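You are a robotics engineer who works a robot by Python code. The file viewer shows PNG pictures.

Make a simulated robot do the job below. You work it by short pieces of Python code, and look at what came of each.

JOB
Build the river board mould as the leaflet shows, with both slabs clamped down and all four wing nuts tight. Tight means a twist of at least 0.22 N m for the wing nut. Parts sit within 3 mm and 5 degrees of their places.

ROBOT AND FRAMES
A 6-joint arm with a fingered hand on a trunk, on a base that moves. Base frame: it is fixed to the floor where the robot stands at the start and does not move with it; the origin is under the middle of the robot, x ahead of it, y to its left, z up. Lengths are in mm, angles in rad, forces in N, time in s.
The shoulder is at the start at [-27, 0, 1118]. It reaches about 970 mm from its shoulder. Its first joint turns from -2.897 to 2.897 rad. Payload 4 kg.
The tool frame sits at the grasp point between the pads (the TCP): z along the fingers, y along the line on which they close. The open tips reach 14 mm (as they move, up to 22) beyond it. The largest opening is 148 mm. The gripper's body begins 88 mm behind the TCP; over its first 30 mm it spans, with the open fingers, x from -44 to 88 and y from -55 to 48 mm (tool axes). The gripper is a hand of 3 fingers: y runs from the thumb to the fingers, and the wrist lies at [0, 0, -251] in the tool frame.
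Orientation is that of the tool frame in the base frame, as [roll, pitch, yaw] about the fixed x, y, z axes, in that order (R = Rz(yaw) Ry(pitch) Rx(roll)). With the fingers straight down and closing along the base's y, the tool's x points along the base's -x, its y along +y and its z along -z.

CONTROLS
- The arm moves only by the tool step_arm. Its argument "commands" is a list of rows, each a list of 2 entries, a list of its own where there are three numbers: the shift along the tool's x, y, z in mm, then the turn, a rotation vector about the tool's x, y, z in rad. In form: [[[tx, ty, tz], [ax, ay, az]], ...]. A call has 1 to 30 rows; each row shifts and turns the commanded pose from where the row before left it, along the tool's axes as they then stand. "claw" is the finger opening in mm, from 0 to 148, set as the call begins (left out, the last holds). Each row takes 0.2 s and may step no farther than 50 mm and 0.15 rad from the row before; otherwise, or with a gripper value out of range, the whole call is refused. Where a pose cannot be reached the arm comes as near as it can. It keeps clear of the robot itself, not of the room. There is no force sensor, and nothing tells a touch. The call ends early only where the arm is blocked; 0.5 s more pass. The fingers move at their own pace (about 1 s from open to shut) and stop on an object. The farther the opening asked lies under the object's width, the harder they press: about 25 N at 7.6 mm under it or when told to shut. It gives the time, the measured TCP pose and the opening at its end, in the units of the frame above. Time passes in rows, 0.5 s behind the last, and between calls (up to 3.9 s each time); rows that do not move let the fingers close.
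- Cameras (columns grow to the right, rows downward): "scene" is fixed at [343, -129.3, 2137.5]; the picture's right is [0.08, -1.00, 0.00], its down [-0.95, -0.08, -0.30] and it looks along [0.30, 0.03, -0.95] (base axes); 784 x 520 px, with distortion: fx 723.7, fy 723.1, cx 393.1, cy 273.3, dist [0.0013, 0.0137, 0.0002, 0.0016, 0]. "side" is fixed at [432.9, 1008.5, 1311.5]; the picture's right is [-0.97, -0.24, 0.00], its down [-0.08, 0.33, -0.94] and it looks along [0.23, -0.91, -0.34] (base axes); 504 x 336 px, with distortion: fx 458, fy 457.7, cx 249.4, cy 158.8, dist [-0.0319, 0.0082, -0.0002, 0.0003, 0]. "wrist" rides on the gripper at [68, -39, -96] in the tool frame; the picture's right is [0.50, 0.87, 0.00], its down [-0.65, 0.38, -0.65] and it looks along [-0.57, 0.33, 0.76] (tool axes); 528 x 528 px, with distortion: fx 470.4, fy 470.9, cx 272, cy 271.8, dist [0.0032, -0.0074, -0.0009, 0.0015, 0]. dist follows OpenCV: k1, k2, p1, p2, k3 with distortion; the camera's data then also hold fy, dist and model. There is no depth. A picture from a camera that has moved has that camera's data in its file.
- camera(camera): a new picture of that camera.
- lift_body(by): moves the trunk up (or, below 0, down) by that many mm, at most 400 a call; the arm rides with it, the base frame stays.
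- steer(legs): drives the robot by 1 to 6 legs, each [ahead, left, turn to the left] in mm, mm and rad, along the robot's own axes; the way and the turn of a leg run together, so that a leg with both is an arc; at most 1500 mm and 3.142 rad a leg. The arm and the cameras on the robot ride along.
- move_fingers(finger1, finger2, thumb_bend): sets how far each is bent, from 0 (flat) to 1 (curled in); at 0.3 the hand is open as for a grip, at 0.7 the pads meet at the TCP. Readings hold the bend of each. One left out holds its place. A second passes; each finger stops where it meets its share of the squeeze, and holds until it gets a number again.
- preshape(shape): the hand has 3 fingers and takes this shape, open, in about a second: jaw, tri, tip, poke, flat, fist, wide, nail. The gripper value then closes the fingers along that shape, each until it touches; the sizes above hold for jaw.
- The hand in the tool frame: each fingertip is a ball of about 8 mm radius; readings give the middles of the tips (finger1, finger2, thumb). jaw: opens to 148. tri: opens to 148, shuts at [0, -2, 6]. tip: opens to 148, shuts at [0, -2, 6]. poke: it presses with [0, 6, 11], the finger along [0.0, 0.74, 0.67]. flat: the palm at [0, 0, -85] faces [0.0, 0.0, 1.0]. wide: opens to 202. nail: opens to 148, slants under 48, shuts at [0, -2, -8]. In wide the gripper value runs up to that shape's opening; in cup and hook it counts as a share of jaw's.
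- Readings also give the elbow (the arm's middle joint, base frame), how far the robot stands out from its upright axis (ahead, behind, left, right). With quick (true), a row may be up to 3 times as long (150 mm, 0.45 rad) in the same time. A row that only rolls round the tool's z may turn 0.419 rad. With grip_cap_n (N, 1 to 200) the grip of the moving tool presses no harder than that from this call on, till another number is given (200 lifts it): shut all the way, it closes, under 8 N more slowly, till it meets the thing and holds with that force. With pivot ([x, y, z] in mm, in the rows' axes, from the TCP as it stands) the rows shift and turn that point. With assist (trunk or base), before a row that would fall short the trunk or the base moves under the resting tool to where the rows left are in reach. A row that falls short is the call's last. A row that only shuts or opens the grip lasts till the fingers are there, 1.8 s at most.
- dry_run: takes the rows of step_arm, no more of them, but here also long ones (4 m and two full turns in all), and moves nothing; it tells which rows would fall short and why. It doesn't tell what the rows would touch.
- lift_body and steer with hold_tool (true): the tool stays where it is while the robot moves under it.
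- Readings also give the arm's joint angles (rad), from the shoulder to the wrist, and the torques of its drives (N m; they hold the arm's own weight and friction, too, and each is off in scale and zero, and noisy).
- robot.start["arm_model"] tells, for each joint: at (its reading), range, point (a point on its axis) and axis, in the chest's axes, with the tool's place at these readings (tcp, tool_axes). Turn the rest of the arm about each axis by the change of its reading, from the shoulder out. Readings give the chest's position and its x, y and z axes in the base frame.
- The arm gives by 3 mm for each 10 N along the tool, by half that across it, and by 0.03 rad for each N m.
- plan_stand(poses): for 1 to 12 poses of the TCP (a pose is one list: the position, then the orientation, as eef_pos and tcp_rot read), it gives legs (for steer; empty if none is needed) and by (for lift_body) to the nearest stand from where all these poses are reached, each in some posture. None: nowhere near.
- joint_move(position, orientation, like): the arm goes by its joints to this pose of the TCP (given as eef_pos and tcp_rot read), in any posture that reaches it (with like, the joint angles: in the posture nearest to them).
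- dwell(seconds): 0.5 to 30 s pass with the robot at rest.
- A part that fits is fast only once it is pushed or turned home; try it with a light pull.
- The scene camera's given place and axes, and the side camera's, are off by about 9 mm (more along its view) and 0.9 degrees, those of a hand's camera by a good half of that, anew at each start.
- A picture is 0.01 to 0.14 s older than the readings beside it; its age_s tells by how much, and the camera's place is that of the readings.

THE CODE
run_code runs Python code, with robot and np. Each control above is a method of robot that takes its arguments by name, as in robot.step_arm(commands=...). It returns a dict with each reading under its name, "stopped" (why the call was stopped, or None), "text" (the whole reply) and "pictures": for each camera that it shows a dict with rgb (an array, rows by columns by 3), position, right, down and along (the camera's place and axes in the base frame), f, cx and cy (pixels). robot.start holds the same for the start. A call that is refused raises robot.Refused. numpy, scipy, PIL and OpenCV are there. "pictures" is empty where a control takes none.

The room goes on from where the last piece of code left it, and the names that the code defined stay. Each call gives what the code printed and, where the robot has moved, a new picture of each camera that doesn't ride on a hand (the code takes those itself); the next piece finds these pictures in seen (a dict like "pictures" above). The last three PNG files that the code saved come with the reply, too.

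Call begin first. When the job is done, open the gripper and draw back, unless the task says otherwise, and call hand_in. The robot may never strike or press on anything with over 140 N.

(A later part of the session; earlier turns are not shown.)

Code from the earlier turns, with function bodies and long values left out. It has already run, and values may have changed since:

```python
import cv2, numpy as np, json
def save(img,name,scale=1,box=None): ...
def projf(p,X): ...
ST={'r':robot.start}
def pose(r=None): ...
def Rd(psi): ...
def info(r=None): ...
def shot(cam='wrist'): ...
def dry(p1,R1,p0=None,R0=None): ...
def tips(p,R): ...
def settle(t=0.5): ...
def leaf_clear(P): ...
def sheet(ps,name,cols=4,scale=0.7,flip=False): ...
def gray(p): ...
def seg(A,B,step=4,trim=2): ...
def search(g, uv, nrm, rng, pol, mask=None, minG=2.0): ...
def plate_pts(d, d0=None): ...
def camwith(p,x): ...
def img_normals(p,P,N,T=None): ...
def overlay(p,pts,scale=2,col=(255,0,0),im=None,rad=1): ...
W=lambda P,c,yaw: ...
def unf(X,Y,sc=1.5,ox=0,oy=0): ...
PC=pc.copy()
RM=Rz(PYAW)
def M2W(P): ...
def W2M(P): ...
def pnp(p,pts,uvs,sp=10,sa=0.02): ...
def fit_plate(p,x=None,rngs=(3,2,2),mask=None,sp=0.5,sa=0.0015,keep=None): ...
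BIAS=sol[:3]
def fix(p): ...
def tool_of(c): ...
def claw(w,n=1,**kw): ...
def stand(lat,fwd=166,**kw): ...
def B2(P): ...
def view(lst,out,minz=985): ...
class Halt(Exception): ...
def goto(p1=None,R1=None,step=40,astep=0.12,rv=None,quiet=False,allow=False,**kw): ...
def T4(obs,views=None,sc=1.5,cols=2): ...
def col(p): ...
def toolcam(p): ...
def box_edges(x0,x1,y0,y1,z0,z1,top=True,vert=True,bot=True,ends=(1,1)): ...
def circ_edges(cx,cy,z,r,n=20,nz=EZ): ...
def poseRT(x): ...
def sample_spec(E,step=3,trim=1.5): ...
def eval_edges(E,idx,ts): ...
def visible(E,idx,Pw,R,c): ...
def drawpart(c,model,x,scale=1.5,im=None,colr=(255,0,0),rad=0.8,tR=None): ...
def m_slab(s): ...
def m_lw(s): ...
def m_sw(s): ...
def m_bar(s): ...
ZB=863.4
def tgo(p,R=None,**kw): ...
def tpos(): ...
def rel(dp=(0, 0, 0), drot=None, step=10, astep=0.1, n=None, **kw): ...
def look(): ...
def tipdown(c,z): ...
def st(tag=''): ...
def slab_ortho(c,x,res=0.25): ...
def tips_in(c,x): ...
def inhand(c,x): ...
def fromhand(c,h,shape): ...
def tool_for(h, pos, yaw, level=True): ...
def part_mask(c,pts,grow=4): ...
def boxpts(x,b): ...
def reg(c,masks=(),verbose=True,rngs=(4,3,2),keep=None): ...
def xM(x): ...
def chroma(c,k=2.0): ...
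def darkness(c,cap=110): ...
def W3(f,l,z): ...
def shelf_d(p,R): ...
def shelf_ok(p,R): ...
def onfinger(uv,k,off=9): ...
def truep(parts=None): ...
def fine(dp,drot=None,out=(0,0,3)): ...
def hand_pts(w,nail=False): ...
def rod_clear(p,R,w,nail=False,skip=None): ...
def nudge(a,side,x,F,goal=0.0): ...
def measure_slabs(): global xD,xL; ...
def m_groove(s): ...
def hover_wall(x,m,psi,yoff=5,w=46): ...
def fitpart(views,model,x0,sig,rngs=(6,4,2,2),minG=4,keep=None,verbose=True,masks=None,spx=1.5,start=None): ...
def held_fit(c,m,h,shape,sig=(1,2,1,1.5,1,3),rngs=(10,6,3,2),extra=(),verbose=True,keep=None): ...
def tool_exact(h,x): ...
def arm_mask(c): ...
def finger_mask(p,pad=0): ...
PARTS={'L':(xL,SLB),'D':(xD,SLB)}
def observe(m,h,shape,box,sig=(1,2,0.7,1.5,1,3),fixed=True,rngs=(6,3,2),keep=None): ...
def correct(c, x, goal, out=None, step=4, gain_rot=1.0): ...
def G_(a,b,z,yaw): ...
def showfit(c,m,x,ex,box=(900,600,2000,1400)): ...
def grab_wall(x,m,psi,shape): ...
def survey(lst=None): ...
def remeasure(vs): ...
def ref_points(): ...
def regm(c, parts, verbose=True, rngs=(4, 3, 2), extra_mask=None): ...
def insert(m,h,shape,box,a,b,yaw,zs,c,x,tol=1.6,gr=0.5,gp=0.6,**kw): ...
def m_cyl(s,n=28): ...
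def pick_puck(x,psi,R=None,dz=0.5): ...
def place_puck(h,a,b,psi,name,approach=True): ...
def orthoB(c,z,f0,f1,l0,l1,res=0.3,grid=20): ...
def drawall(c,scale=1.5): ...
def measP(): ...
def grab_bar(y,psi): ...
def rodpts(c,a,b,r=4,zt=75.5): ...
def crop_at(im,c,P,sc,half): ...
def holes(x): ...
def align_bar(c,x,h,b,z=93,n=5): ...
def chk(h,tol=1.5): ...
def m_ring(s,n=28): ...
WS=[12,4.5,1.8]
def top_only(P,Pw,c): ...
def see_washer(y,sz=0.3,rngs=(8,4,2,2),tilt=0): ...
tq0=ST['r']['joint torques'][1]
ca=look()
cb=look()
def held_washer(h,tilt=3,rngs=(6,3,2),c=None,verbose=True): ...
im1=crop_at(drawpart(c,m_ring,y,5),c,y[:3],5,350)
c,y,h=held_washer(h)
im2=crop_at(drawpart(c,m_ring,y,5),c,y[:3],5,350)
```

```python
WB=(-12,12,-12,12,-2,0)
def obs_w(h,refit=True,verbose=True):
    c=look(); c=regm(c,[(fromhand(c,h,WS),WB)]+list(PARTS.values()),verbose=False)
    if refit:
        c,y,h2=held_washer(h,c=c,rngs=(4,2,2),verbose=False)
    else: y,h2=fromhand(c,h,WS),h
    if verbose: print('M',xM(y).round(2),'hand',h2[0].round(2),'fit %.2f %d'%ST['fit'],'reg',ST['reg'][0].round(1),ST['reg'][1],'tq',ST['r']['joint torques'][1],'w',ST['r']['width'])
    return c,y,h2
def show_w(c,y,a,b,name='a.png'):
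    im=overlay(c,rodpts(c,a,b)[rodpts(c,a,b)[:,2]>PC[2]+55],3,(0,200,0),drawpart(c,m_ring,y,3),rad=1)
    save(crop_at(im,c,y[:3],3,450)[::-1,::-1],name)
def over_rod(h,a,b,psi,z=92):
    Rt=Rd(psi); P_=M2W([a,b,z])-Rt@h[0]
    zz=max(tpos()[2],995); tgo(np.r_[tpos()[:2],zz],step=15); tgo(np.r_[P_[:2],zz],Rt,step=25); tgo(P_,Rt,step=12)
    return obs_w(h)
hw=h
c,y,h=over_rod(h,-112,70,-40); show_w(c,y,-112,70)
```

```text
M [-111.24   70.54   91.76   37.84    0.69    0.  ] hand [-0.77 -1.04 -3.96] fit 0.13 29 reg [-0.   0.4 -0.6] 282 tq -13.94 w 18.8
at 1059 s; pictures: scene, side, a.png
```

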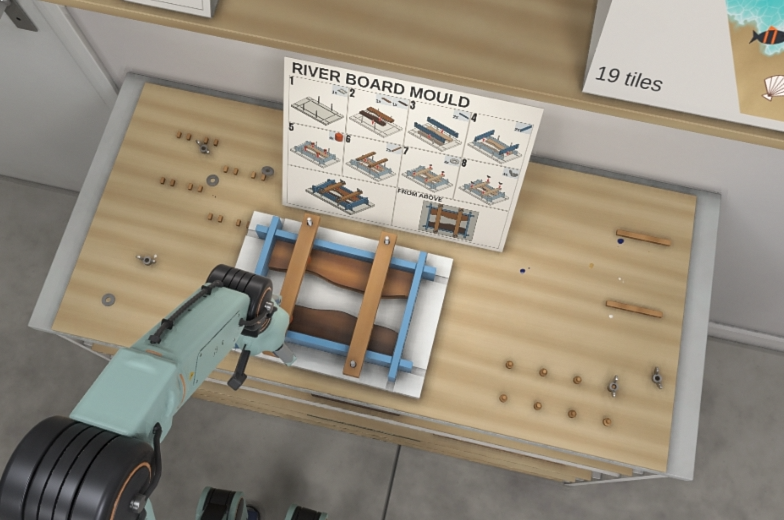

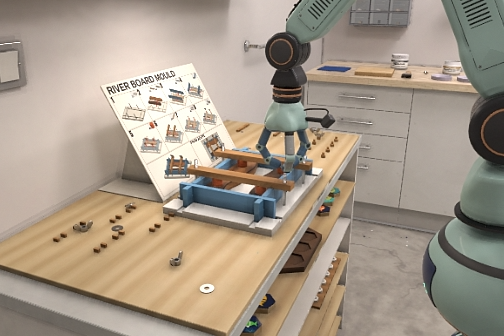

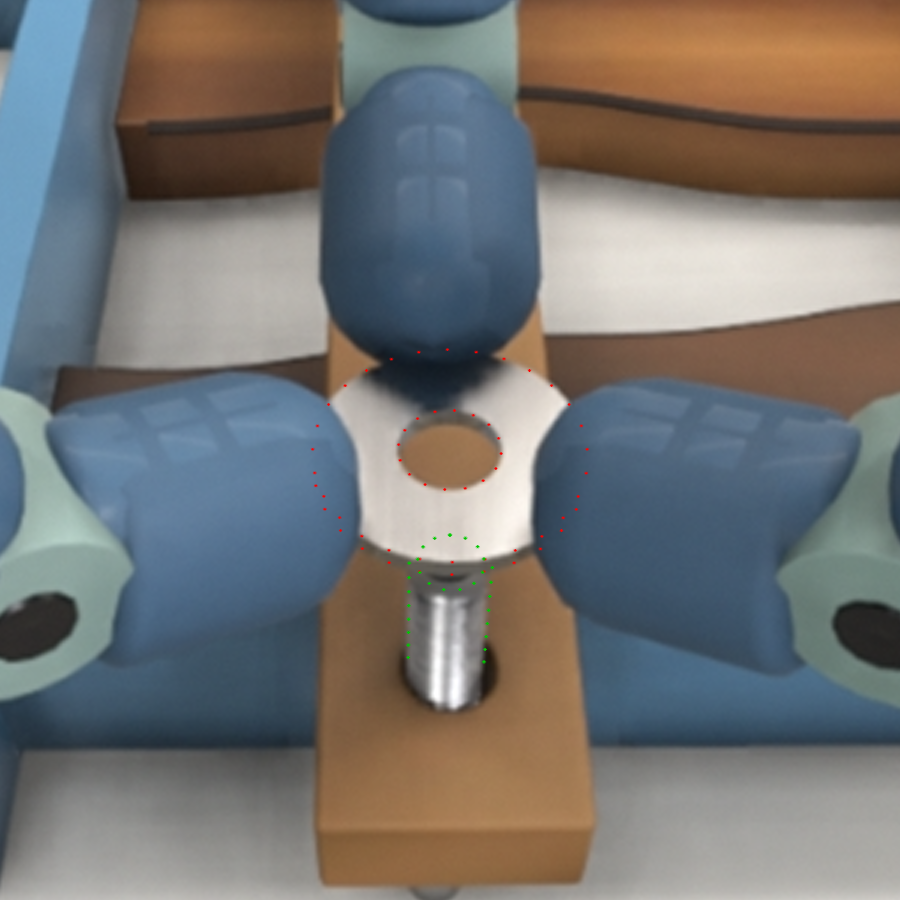

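```python
rel((0,0,10),step=5); c,y,h=obs_w(h)
im=overlay(c,rodpts(c,-112,70)[rodpts(c,-112,70)[:,2]>PC[2]+55],3,(0,200,0),drawpart(c,m_ring,y,3,drawall(c,3)),rad=1)
save(im[::-1,::-1],'a.png')
```

```text
M [-111.82   70.45  101.42   37.82   -1.46   -0.87] hand [-0.31 -1.5  -4.16] fit 0.13 29 reg [ 0.8 -0.  -0.1] 296 tq -13.12 w 18.8
at 1060 s; pictures: scene, side, a.png
```

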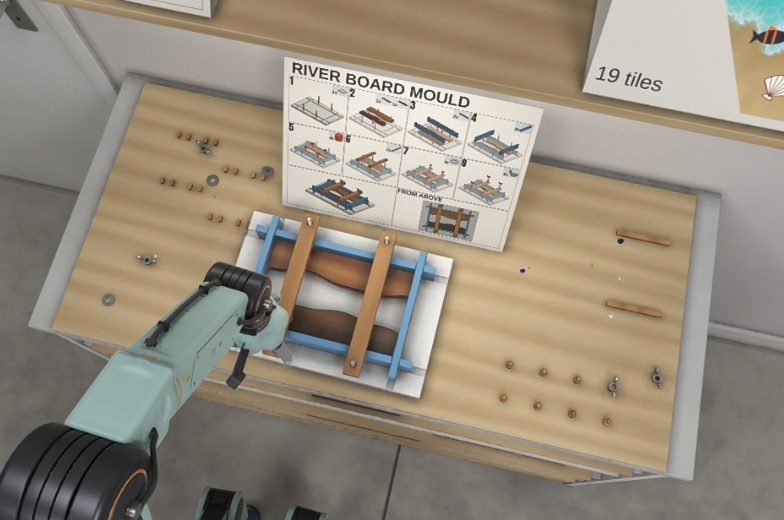

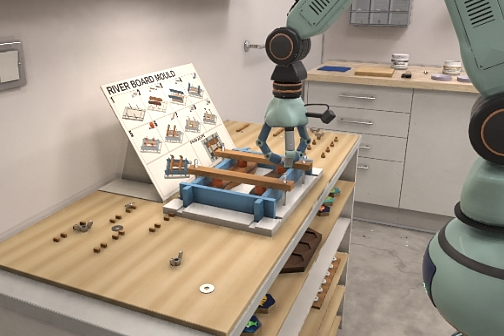

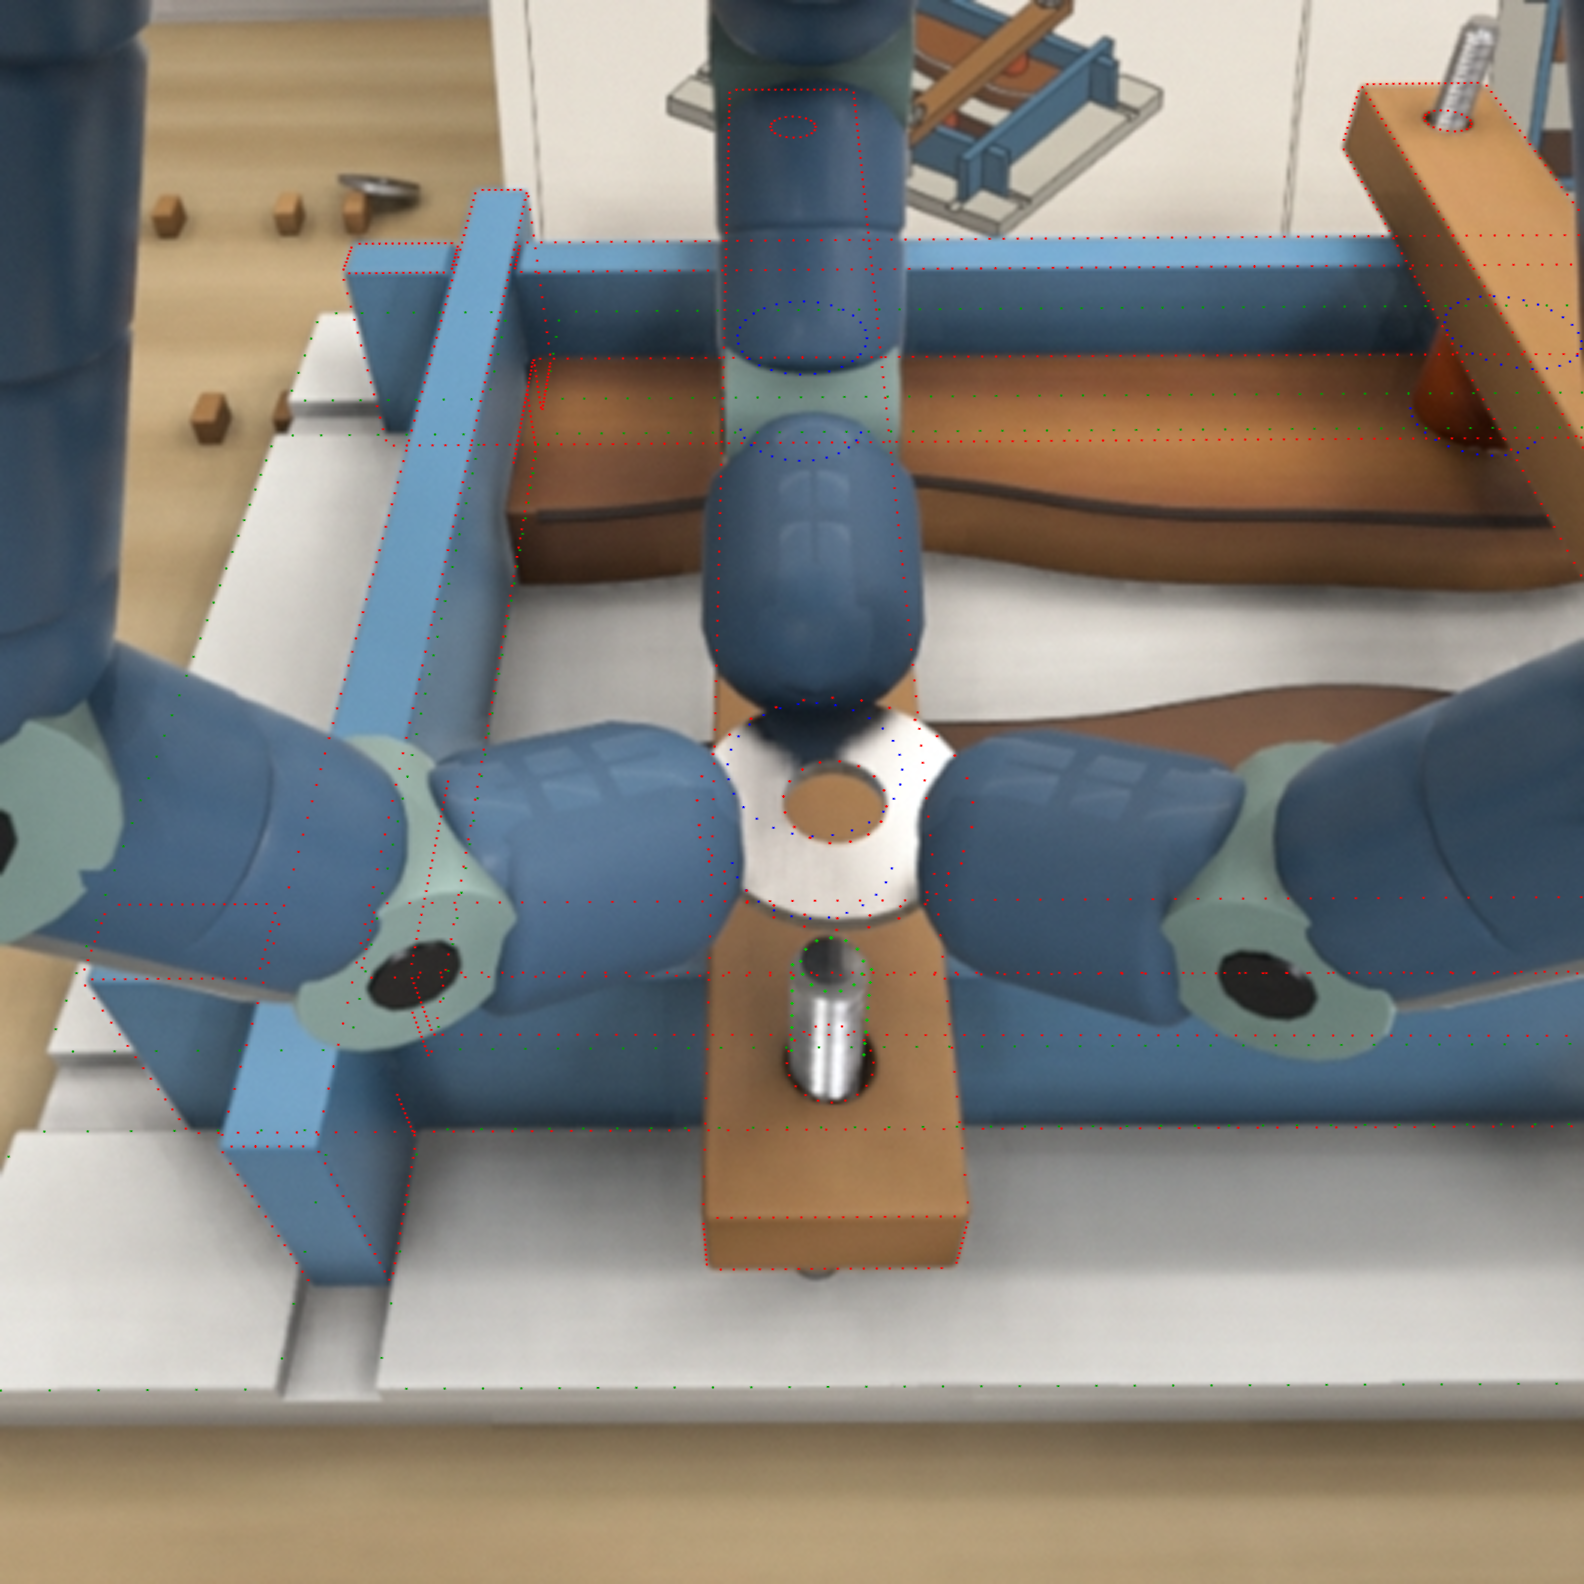

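```python
def align_w(y,h,a,b,z=80.5,tol=0.55,n=5):
    c=None
    for i in range(n):
        e=np.array([a,b,z])-xM(y)[:3]
        if c is not None and np.linalg.norm(e[:2])<tol and abs(e[2])<1.5: break
        if np.linalg.norm(e)>4: rel(RM@e,step=5)
        else: fine(RM@(e*[.8,.8,1]),out=(2,2,2))
        c,y,h=obs_w(h)
    return c,y,h
def down_w(y,h,a,b,zs):
    tq0=ST['r']['joint torques'][1]
    for z in zs:
        e=np.array([a,b,z])-xM(y)[:3]; e[:2]=np.clip(e[:2]*.6,-.7,.7)
        rel(RM@e,step=2.5); c,y,h2=obs_w(h,refit=z>73)
        if xM(y)[2]>z+1.6 or ST['r']['joint torques'][1]-tq0>2.2 or abs(y[4:6]).max()>6 or abs(h2[0][2]-h[0][2])>1.5: print('held up'); return False,c,y,h2
        h=h2
    return True,c,y,h
c,y,h=align_w(y,h,-112,70); show_w(c,y,-112,70)
ok,c,y,h=down_w(y,h,-112,70,[77.5,75.5,73.5,70]); show_w(c,y,-112,70,'b.png')
```

```text
M [-113.26   70.03   80.75   37.84   -2.11   -1.46] hand [-0.03 -1.83 -4.22] fit 0.14 28 reg [ 0.8  0.2 -0. ] 251 tq -14.1 w 18.9
M [-112.67   70.04   80.41   37.86   -2.25   -1.41] hand [ 0.23 -1.61 -4.24] fit 0.11 29 reg [0.7 0.1 0.5] 263 tq -14.21 w 18.2
M [-111.66   69.82   80.7    37.82   -1.11   -0.74] hand [ 0.14 -1.5  -4.18] fit 0.09 28 reg [ 0.9  0.1 -0.6] 249 tq -13.76 w 18.1
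M [-111.69   70.87   77.59   37.81   -0.61   -0.04] hand [ 0.05 -1.37 -4.15] fit 0.14 28 reg [ 0.9  0.5 -0.4] 252 tq -14.34 w 18.0
M [-110.78   70.04   75.64   37.84    2.22   -0.6 ] hand [-0.37 -0.91 -4.23] fit 0.22 27 reg [ 0.2  0.4 -0.2] 251 tq -14.35 w 18.4
M [-111.59   69.86   73.41   37.85    3.23    0.61] hand [-0.43 -0.9  -4.22] fit 0.18 25 reg [ 0.4 -0.6  0.2] 243 tq -14.29 w 18.5
M [-111.65   70.67   69.8    37.82    3.2     0.62] hand [-0.43 -0.9  -4.22] fit 0.18 25 reg [-0.   0.6  0.2] 226 tq -13.63 w 18.5
at 1070 s; pictures: scene, side, a.png, b.png
```

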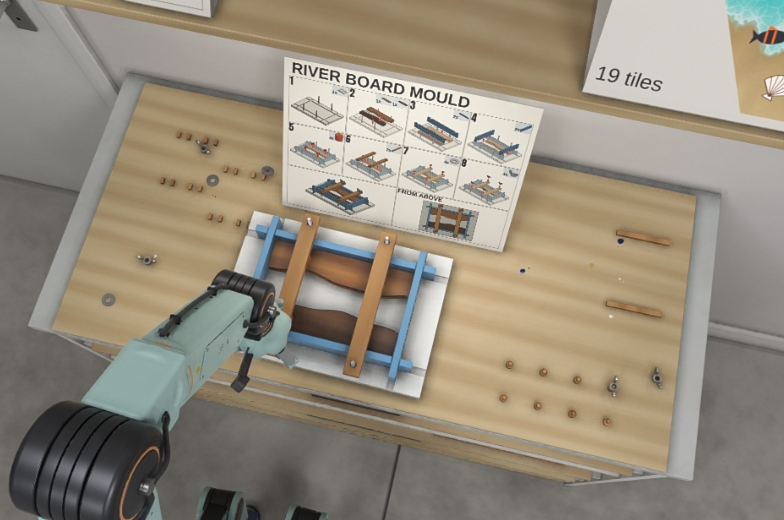

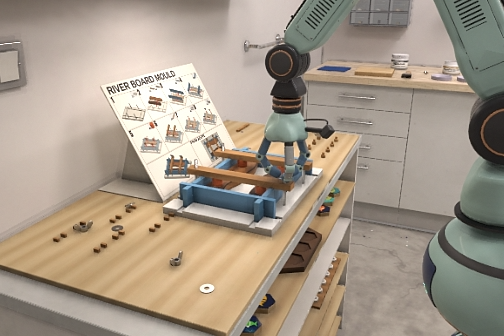

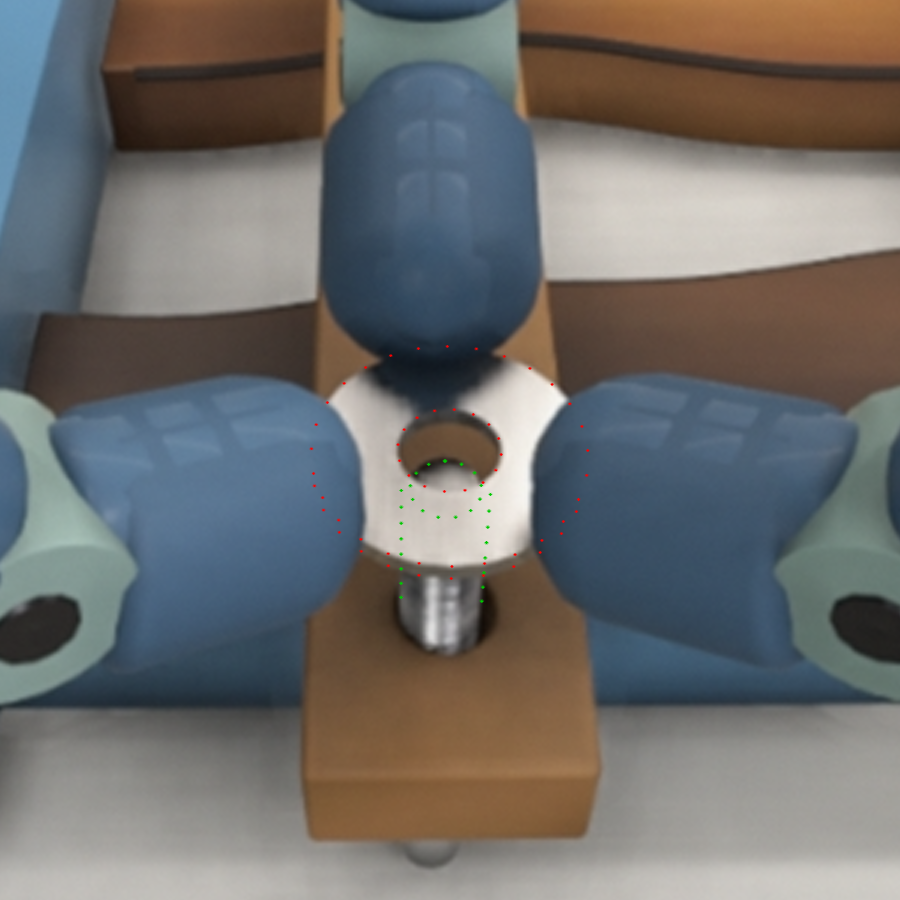

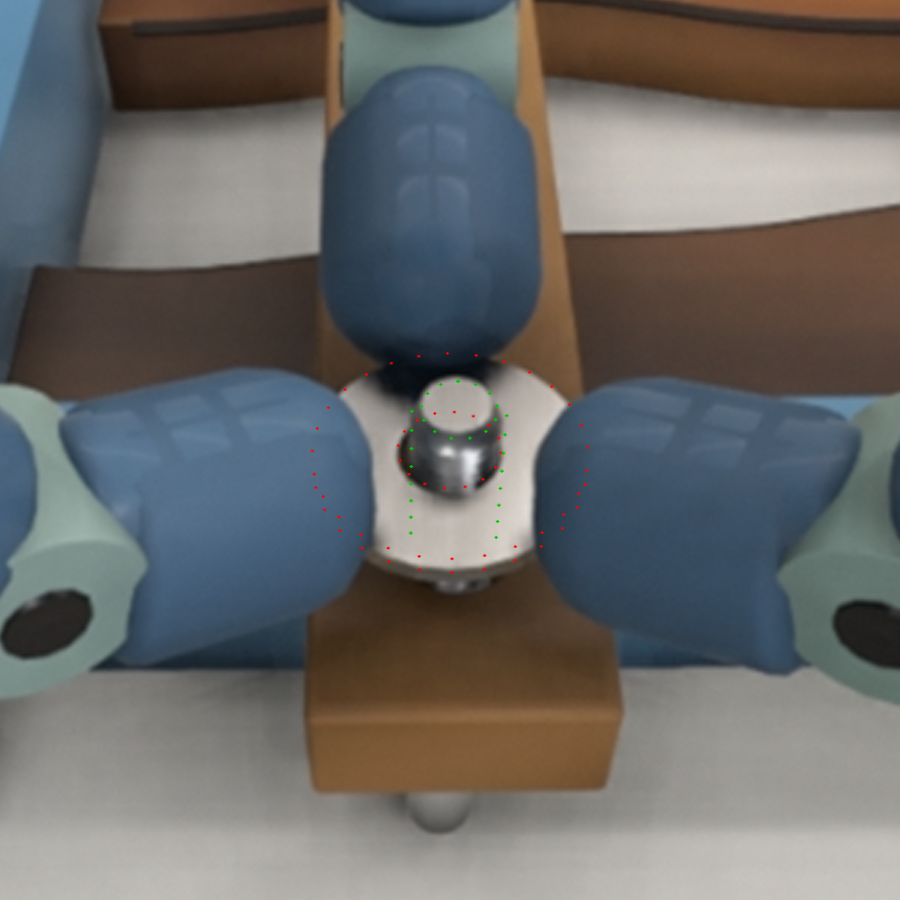

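```python
def finish_w(y,h,a,b):
    ok,c,y,h=down_w(y,h,a,b,[64,60,58])
    claw(36,2); st(); ca=look(); rel((0,0,30),step=6); cb=look(); rel((0,0,25),step=12)
    sheet([c,ca,cb],'a.png',3,1,True); return cb
cb=finish_w(y,h,-112,70)
```

```text
M [-111.98   70.3    64.16   37.81    3.23    0.62] hand [-0.43 -0.9  -4.22] fit 0.18 25 reg [ 0.4 -0.4 -0.9] 236 tq -14.64 w 18.5
M [-111.98   70.01   60.1    37.83    3.22    0.64] hand [-0.43 -0.9  -4.22] fit 0.18 25 reg [ 0.3  0.1 -0. ] 239 tq -14.5 w 17.5
M [-111.97   70.02   58.15   37.83    3.16    0.64] hand [-0.43 -0.9  -4.22] fit 0.18 25 reg [ 0.4 -0.5 -0.5] 233 tq -13.6 w 17.5
 p [590.516  82.548 933.742] w 35.8 tips [[21.9, 12.9, -8.4], [-21.7, 13.4, -8.0], [-0.1, -26.4, -8.0]] tq [0.63, -14.55, 0.58, -3.85, 0.02, 0.0, 0.07]
at 1078 s; pictures: scene, side, a.png
```

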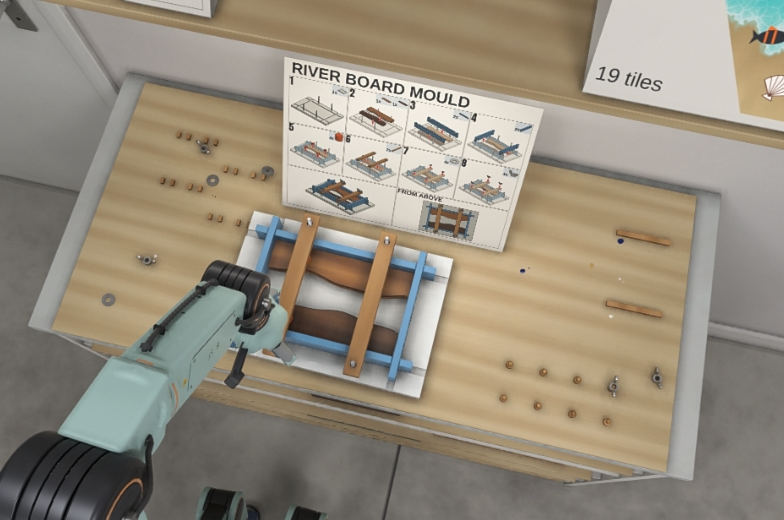

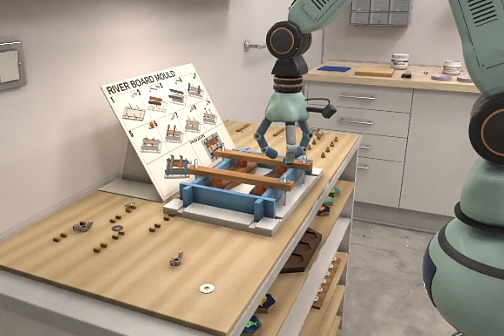

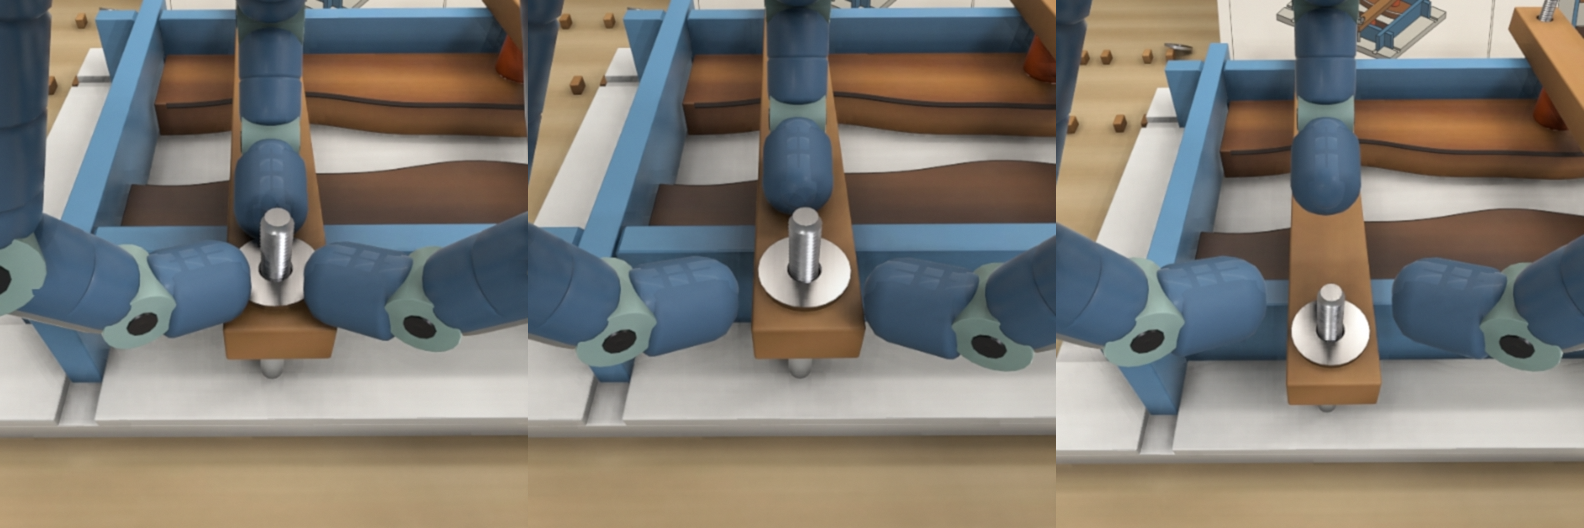

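```python
def find_blob_washer(c,guess,rad=30):
    # coarse search: best ring edge response on the bench plane
    g=cv2.GaussianBlur(c['rgb'].astype(np.float32),(0,0),1.0); best=(-1,None); th=np.linspace(0,2*np.pi,24,endpoint=False); U=np.c_[np.cos(th),np.sin(th),0*th]
    fm=finger_mask(c)
    def samp(P):
        uv=projf(c,P).astype(np.float32); return cv2.remap(g,uv[None,:,0],uv[None,:,1],cv2.INTER_LINEAR)[0],fm[np.clip(uv[:,1].astype(int),0,527),np.clip(uv[:,0].astype(int),0,527)]
    for dx in np.arange(-rad,rad+1,1.5):
        for dy in np.arange(-rad,rad+1,1.5):
            p=guess+[dx,dy,0]; a,m1=samp(p+U*10.3); b,m2=samp(p+U*14); cc,m3=samp(p+U*2.5); d,m4=samp(p+U*6.3)
            sat=lambda v:(v[:,0]-v[:,2])/(v.sum(1)+1)
            s=np.mean((sat(b)-sat(a))*~(m1|m2))+0.5*np.mean((sat(cc)-sat(d))*~(m3|m4))
            if s>best[0]: best=(s,p)
    return best[1]
def hover_washer(w,psi):
    tgo(np.r_[tpos()[:2],max(tpos()[2],990)],step=20); tgo(np.r_[w[:2],990],Rd(psi),claw=36); tgo(np.r_[w[:2],ZB+55],step=25); c=look()
    w=find_blob_washer(c,np.r_[w[:2],ZB+1.6]); y=np.r_[w,0,0,0,WS]; c,y,h=see_washer(y); print(B2(y[:3]))
    save(drawpart(c,m_ring,y,1.5)[::-1,::-1],'a.png'); return c,y,h
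def take_washer(y,h):
    rel(pose()[1]@(h[0]-[0,0,14]),step=8); c,y,h=see_washer(y,sz=1)
    if ST['fit'][1]<25: raise Halt('lost washer')
    rel(pose()[1]@(h[0]-[0,0,2]),step=4); c,y,h=see_washer(y,sz=1)
    tq0=ST['r']['joint torques'][1]
    d=h[0]-[0,0,-2.8]; d[:2]*=0.7; rel(pose()[1]@d,step=2.5); c,y,h=see_washer(y,sz=1)
    for i in range(5):
        rel((0,0,-1.3),step=2); c,y,h=see_washer(y,sz=1)
        if ST['r']['joint torques'][1]-tq0>1.8: break
    claw(0,1,grip_cap_n=5); settle(); st(); rel((0,0,16),step=8)
    c,y,h=held_washer((np.array([0,-0.5,-3.8]),pose()[1].T)); save(crop_at(drawpart(c,m_ring,y,3),c,y[:3],3,400)[::-1,::-1],'b.png'); return c,y,h
c,y,h=hover_washer(np.array([657,400,0.]),-8)
```

```text
washer in hand [-6.41 -0.54 52.41] z 865.0 fit 0.07 44 tips [[21.9, 12.9, -8.4], [-21.7, 13.4, -8.0], [-0.1, -26.4, -8.0]] tq -19.53
[600.81  487.577 864.986]
at 1083 s; pictures: scene, side, a.png
```

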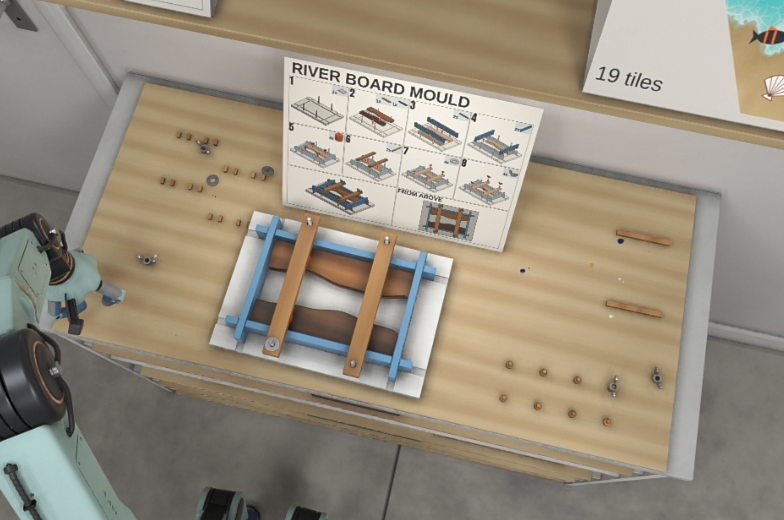

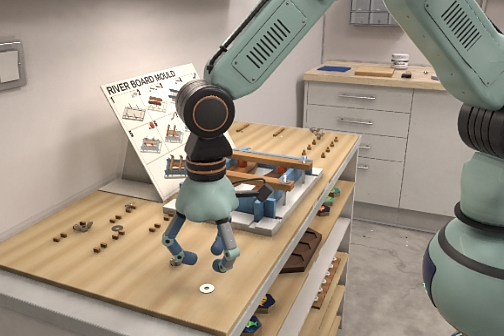

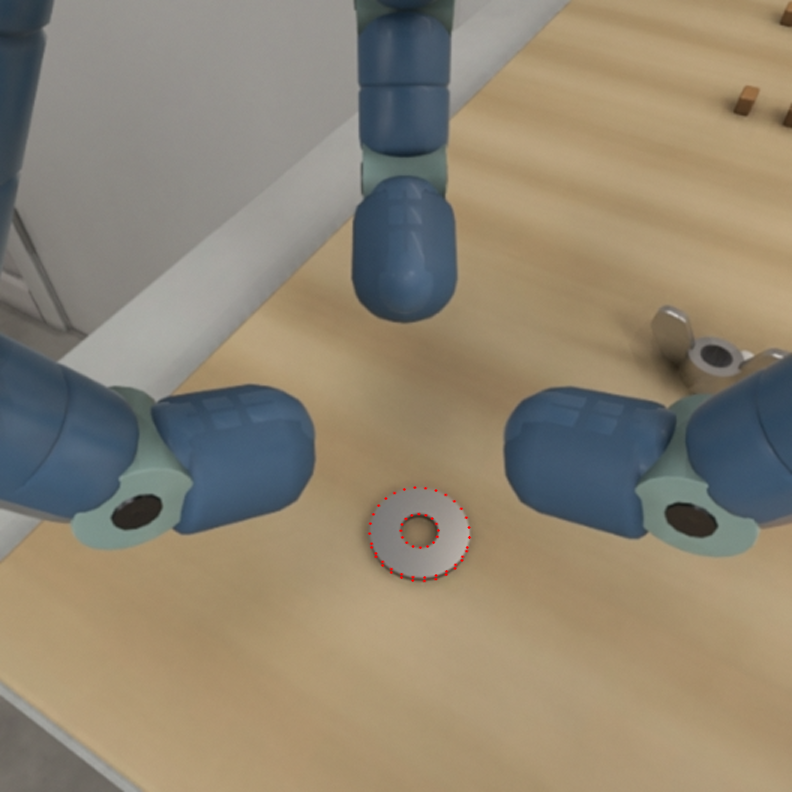

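```python
c,y,h=take_washer(y,h)
```

```text
washer in hand [ 1.05 -0.02 14.15] z 865.2 fit 0.10 44 tips [[21.9, 12.9, -8.4], [-21.7, 13.4, -8.0], [-0.1, -26.4, -8.0]] tq -20.9
washer in hand [-0.1   0.11  1.34] z 865.2 fit 0.08 44 tips [[21.9, 12.9, -8.4], [-21.7, 13.4, -8.0], [-0.1, -26.4, -8.0]] tq -20.79
washer in hand [-0.2   0.08 -3.21] z 865.1 fit 0.05 44 tips [[21.9, 12.9, -8.4], [-21.7, 13.4, -8.0], [-0.1, -26.4, -8.0]] tq -20.69
washer in hand [-0.11  0.02 -4.2 ] z 864.8 fit 0.08 44 tips [[21.9, 12.9, -8.4], [-21.7, 13.4, -8.0], [-0.1, -26.4, -8.0]] tq -20.12
washer in hand [-0.16 -0.03 -4.51] z 864.8 fit 0.05 44 tips [[21.9, 12.9, -8.4], [-21.7, 13.4, -8.0], [-0.1, -26.4, -8.0]] tq -19.11
washer in hand [-0.29 -0.2  -4.31] z 864.7 fit 0.06 44 tips [[21.9, 12.9, -8.4], [-21.7, 13.4, -8.0], [-0.1, -26.4, -8.0]] tq -17.57
 p [662.816 399.548 861.142] w 18.0 tips [[13.7, 8.0, -8.4], [-14.1, 7.8, -8.1], [0.2, -18.2, -7.9]] tq [-0.63, -16.53, 0.62, -2.78, -0.05, 0.08, 0.08]
washer in hand [ 0.47 -1.21 -4.02] tilt [-4.   1.3] fit 0.46 20 tips [[13.7, 8.0, -8.4], [-14.1, 7.8, -8.1], [0.2, -18.2, -7.9]]
at 1093 s; pictures: scene, side, b.png
```

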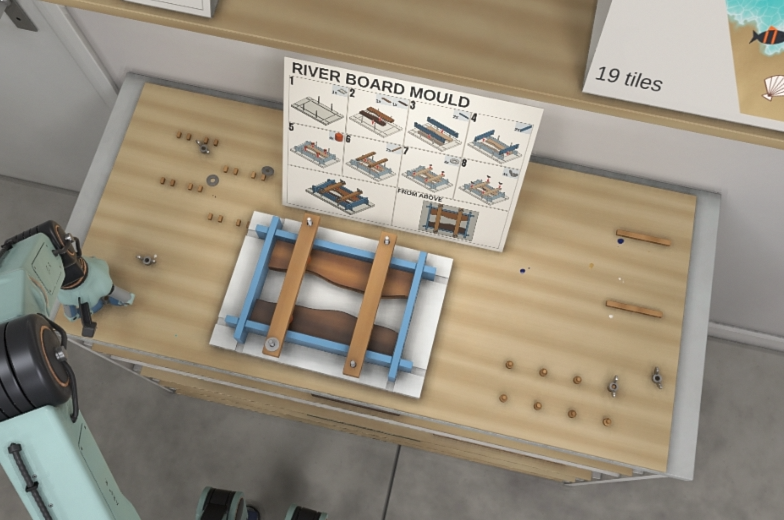

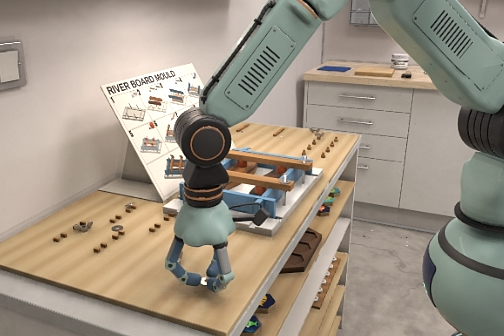

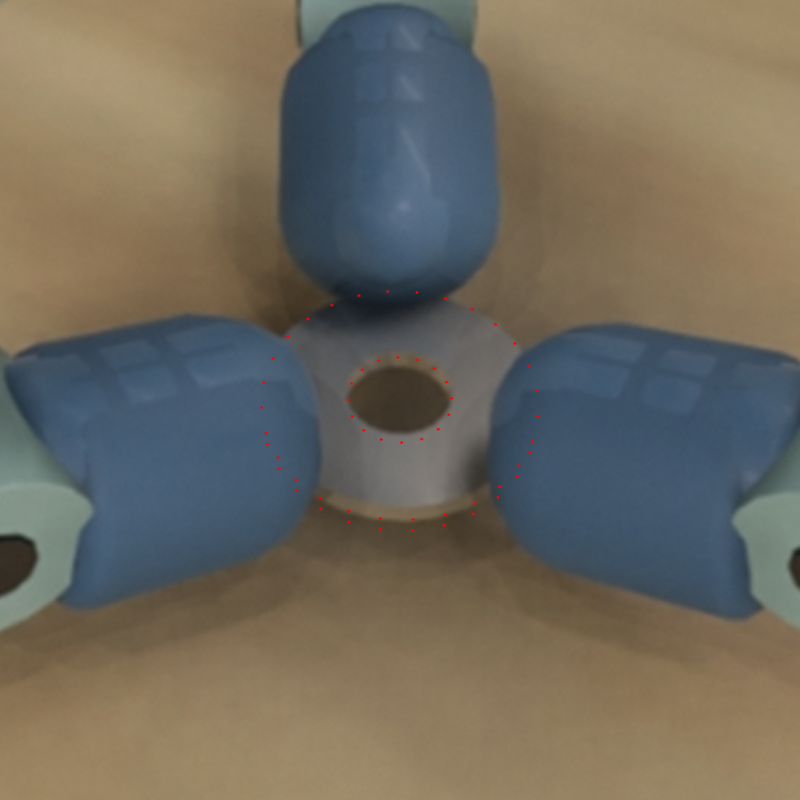

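```python
def held_washer(h,tilt=1.5,rngs=(5,3,2),c=None,verbose=True):
    c=look() if c is None else c
    pt,Rt=tool_of(c); best=None; mk=[finger_mask(c,-4)]
    p0=np.r_[pt+Rt@[-0.4,-1.0,-4.0],0,0,0,WS]
    for s0 in(fromhand(c,h,WS),p0,np.r_[pt+Rt@[-1.2,-0.5,-4.0],0,0,0,WS]):
        s0=s0.copy(); s0[3]=0; s0[4:6]=0
        y2=fitpart([c],m_ring,p0,[2,2,0.6,0,tilt,tilt,0,0,0],rngs=rngs,verbose=False,masks=mk,minG=3,start=s0,keep=top_only)
        sc=ST['fit'][0]-0.01*ST['fit'][1]
        if best is None or sc<best[0]: best=(sc,y2,ST['fit'])
    y2=best[1]; ST['fit']=best[2]; h2=inhand(c,y2)
    if verbose: print('washer in hand',h2[0].round(2),'tilt',y2[4:6].round(1),'fit %.2f %d'%ST['fit'],'tips',ST['r']['fingertips'])
    return c,y2,h2
rel((0,0,48),step=8); c,y,h=held_washer(h)
tgo(np.r_[tpos()[:2],1000],step=15); tgo(W3(640,200,1000),Rd(-100),step=30)
print(dry(M2W([112,-70,100]),Rd(-170)))
c,y,h=over_rod(h,112,-70,-170,z=100); show_w(c,y,112,-70); info()
```

```text
washer in hand [-0.17 -0.83 -4.02] tilt [-0.2  0.2] fit 0.17 28 tips [[13.7, 8.0, -8.4], [-14.2, 8.4, -8.9], [0.2, -18.2, -7.9]]
every row is in reach
fingertips at the last pose, as now bent (base frame): [[803.0, -100.0, 988.0], [775.0, -105.0, 988.0], [784.0, -77.0, 989.0]]
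M [111.58 -70.06  99.85  10.12  -0.54  -0.28] hand [-0.22 -0.93 -3.94] fit 0.26 29 reg [ 0.3 -0.5 -0.3] 262 tq -24.38 w 18.4
t 1104.5 p [785.9 -95.1 976.7] psi -170.0 z [-0.    -0.005 -1.   ] w 18.4 q [0.293, 0.75, 0.0, 1.082, 0.038, 1.173, 0.956] base [225.8, 169.6, -0.129] trunk [-267.0, 49.0]
at 1104 s; pictures: scene, side, a.png
```

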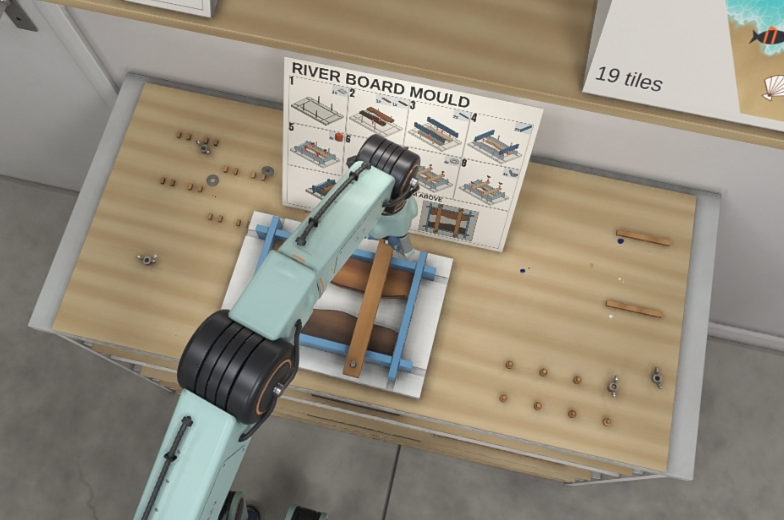

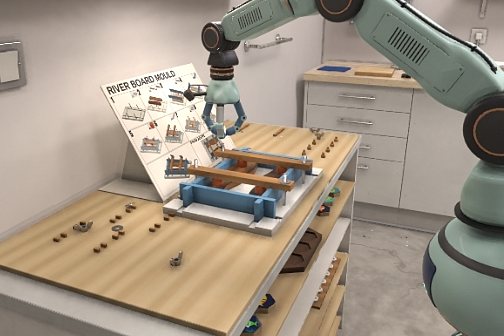

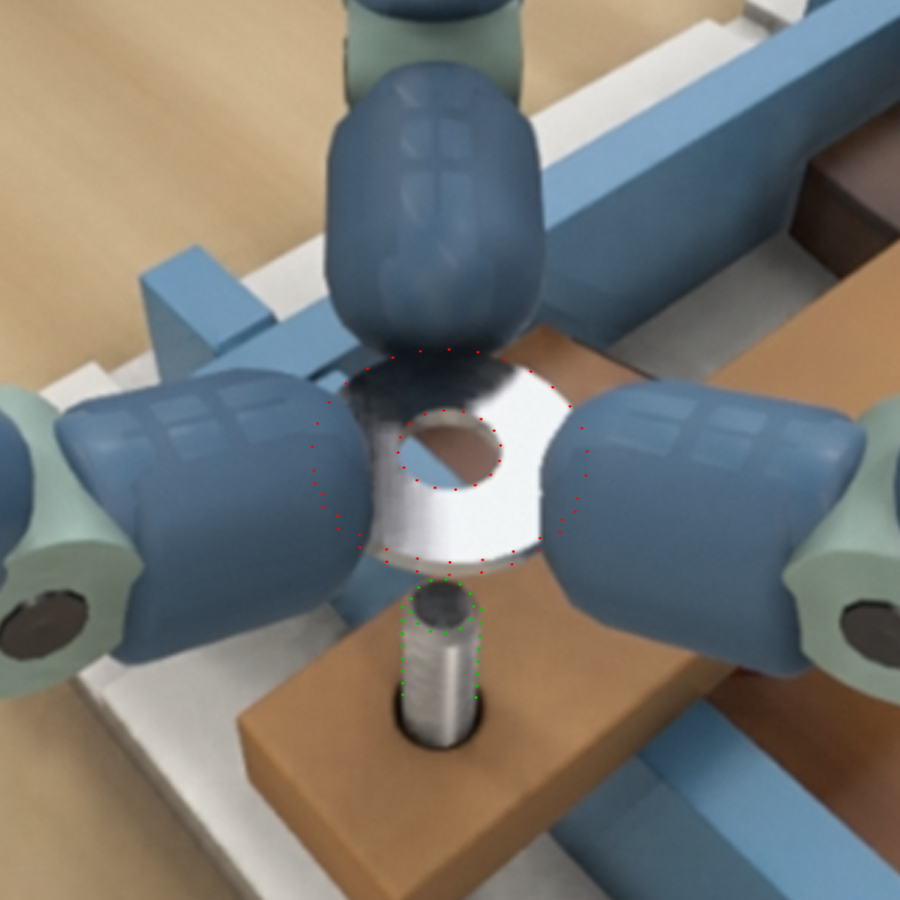

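```python
def put_washer(y,h,a,b):
    c,y,h=align_w(y,h,a,b)
    ok,c,y,h=down_w(y,h,a,b,[77.5,75.5,73.5,70]); show_w(c,y,a,b,'b.png')
    if not ok: return c,y,h
    c2,y2,h2=held_washer(h,c=c)
    if abs(h2[0][2]-h[0][2])>1.5: print('check'); return c,y,h
    finish_w(y,h,a,b); return c,y,h
c,y,h=put_washer(y,h,112,-70)
```

```text
M [111.61 -69.47  81.22  10.12  -0.6   -0.18] hand [-0.18 -0.93 -3.96] fit 0.22 28 reg [ 0.3  0.4 -0.3] 250 tq -24.29 w 18.4
M [112.19 -69.92  80.86  10.12  -0.5   -0.22] hand [-0.17 -0.93 -3.97] fit 0.25 27 reg [ 0.1 -0.4  0.4] 247 tq -24.17 w 18.4
M [113.19 -69.57  77.05  10.12   1.12  -0.32] hand [ 0.76 -1.14 -4.12] fit 0.28 24 reg [ 0.5  0.1 -0.6] 251 tq -24.69 w 18.1
M [112.73 -69.44  75.5   10.12   0.83  -0.22] hand [ 0.72 -1.12 -4.07] fit 0.29 28 reg [ 0.3 -0.9 -0.8] 249 tq -24.82 w 18.0
M [111.82 -70.44  73.63  10.12   0.94  -0.17] hand [ 0.66 -1.18 -4.09] fit 0.21 27 reg [ 0.1  0.1 -0.4] 244 tq -24.63 w 17.9
M [111.97 -70.42  69.73  10.1    1.02  -0.17] hand [ 0.66 -1.18 -4.09] fit 0.21 27 reg [ 0.1  0.2 -0.5] 252 tq -25.06 w 18.9
washer in hand [ 0.07 -1.19 -4.1 ] tilt [ 0.3 -0.6] fit 0.12 24 tips [[13.7, 7.3, -8.7], [-14.2, 6.8, -8.9], [0.0, -17.8, -8.2]]
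M [111.72 -69.77  64.5   10.11   0.97  -0.15] hand [ 0.66 -1.18 -4.09] fit 0.12 24 reg [ 0.1 -0.1 -0.1] 242 tq -24.59 w 18.4
M [111.88 -69.94  59.41  10.08   1.    -0.17] hand [ 0.66 -1.18 -4.09] fit 0.12 24 reg [0.8 0.1 0.2] 225 tq -25.04 w 18.5
M [111.9  -69.94  57.96  10.08   1.    -0.15] hand [ 0.66 -1.18 -4.09] fit 0.12 24 reg [ 0.6  0.3 -0.1] 226 tq -24.97 w 18.5
 p [785.016 -97.652 933.342] w 35.5 tips [[22.4, 13.7, -8.2], [-22.1, 13.8, -8.3], [0.2, -26.1, -7.6]] tq [1.47, -24.71, 0.42, -5.74, 0.05, -0.04, 0.04]
at 1121 s; pictures: scene, side, b.png, a.png
```

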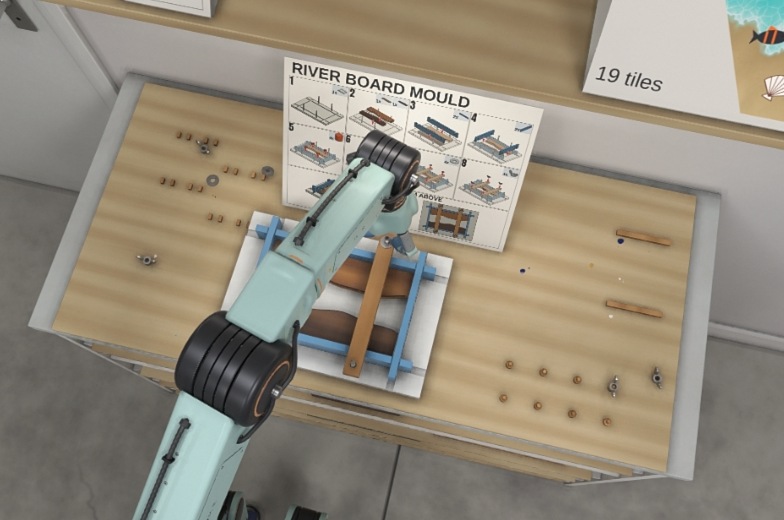

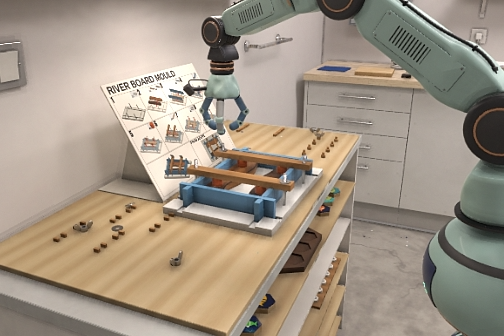

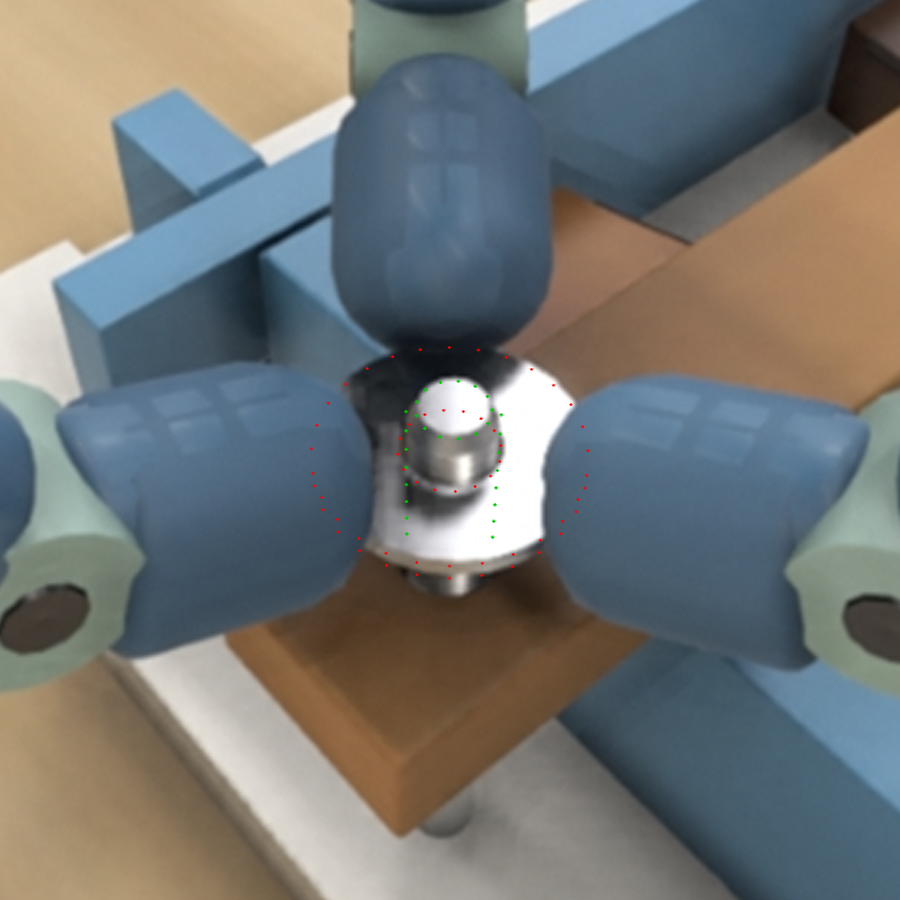

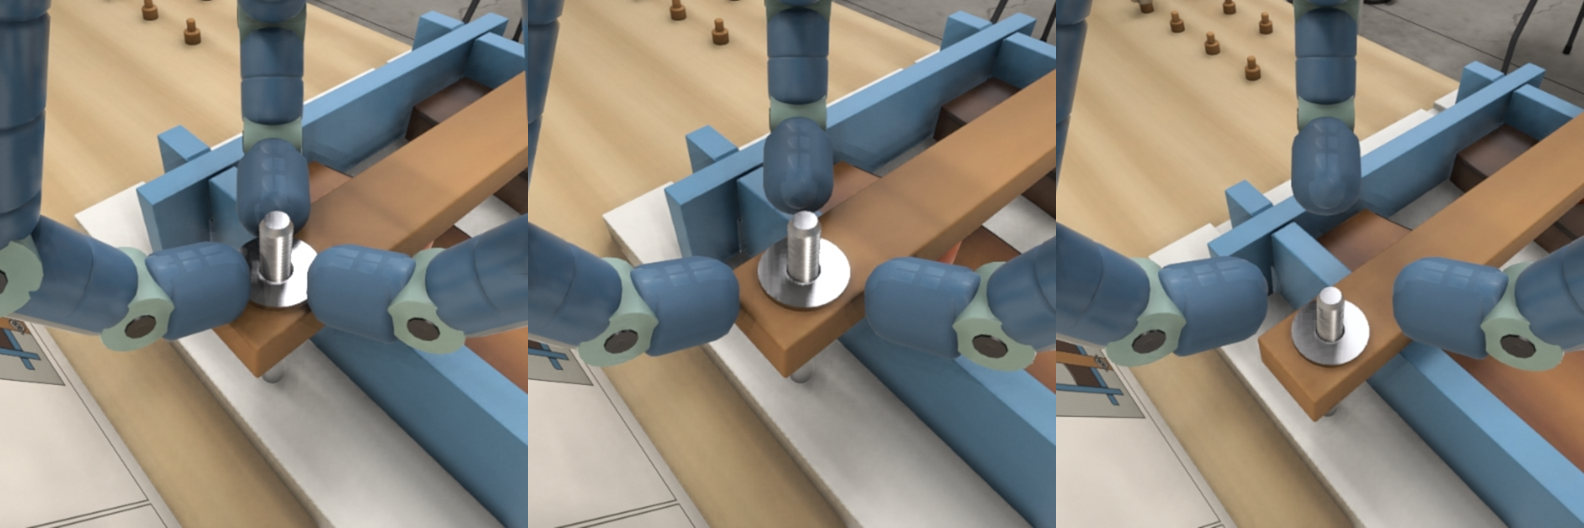

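```python
tgo(np.r_[tpos()[:2],1000],step=20); tgo(W3(680,200,1000),Rd(-68),step=35)
stand(380,212)
LV2=[]
for f,l,z,psi in((850,371,ZB+70,-38),(868,385,ZB+70,-128),(860,350,ZB+70,40),(880,335,ZB+70,-98)):
    p=W3(f,l,z); t=dry(p-BIAS,Rd(psi))
    if not t.startswith('every'): print(t); continue
    if not LV2: tgo(W3(f-40,l,980),Rd(psi))
    tgo(p,Rd(psi)); LV2.append(look())
sheet(LV2,'a.png',2,1.5,True)
```

```text
stand: fwd 211 lat 373 head -0.132
at 1145 s; pictures: scene, side, a.png
```

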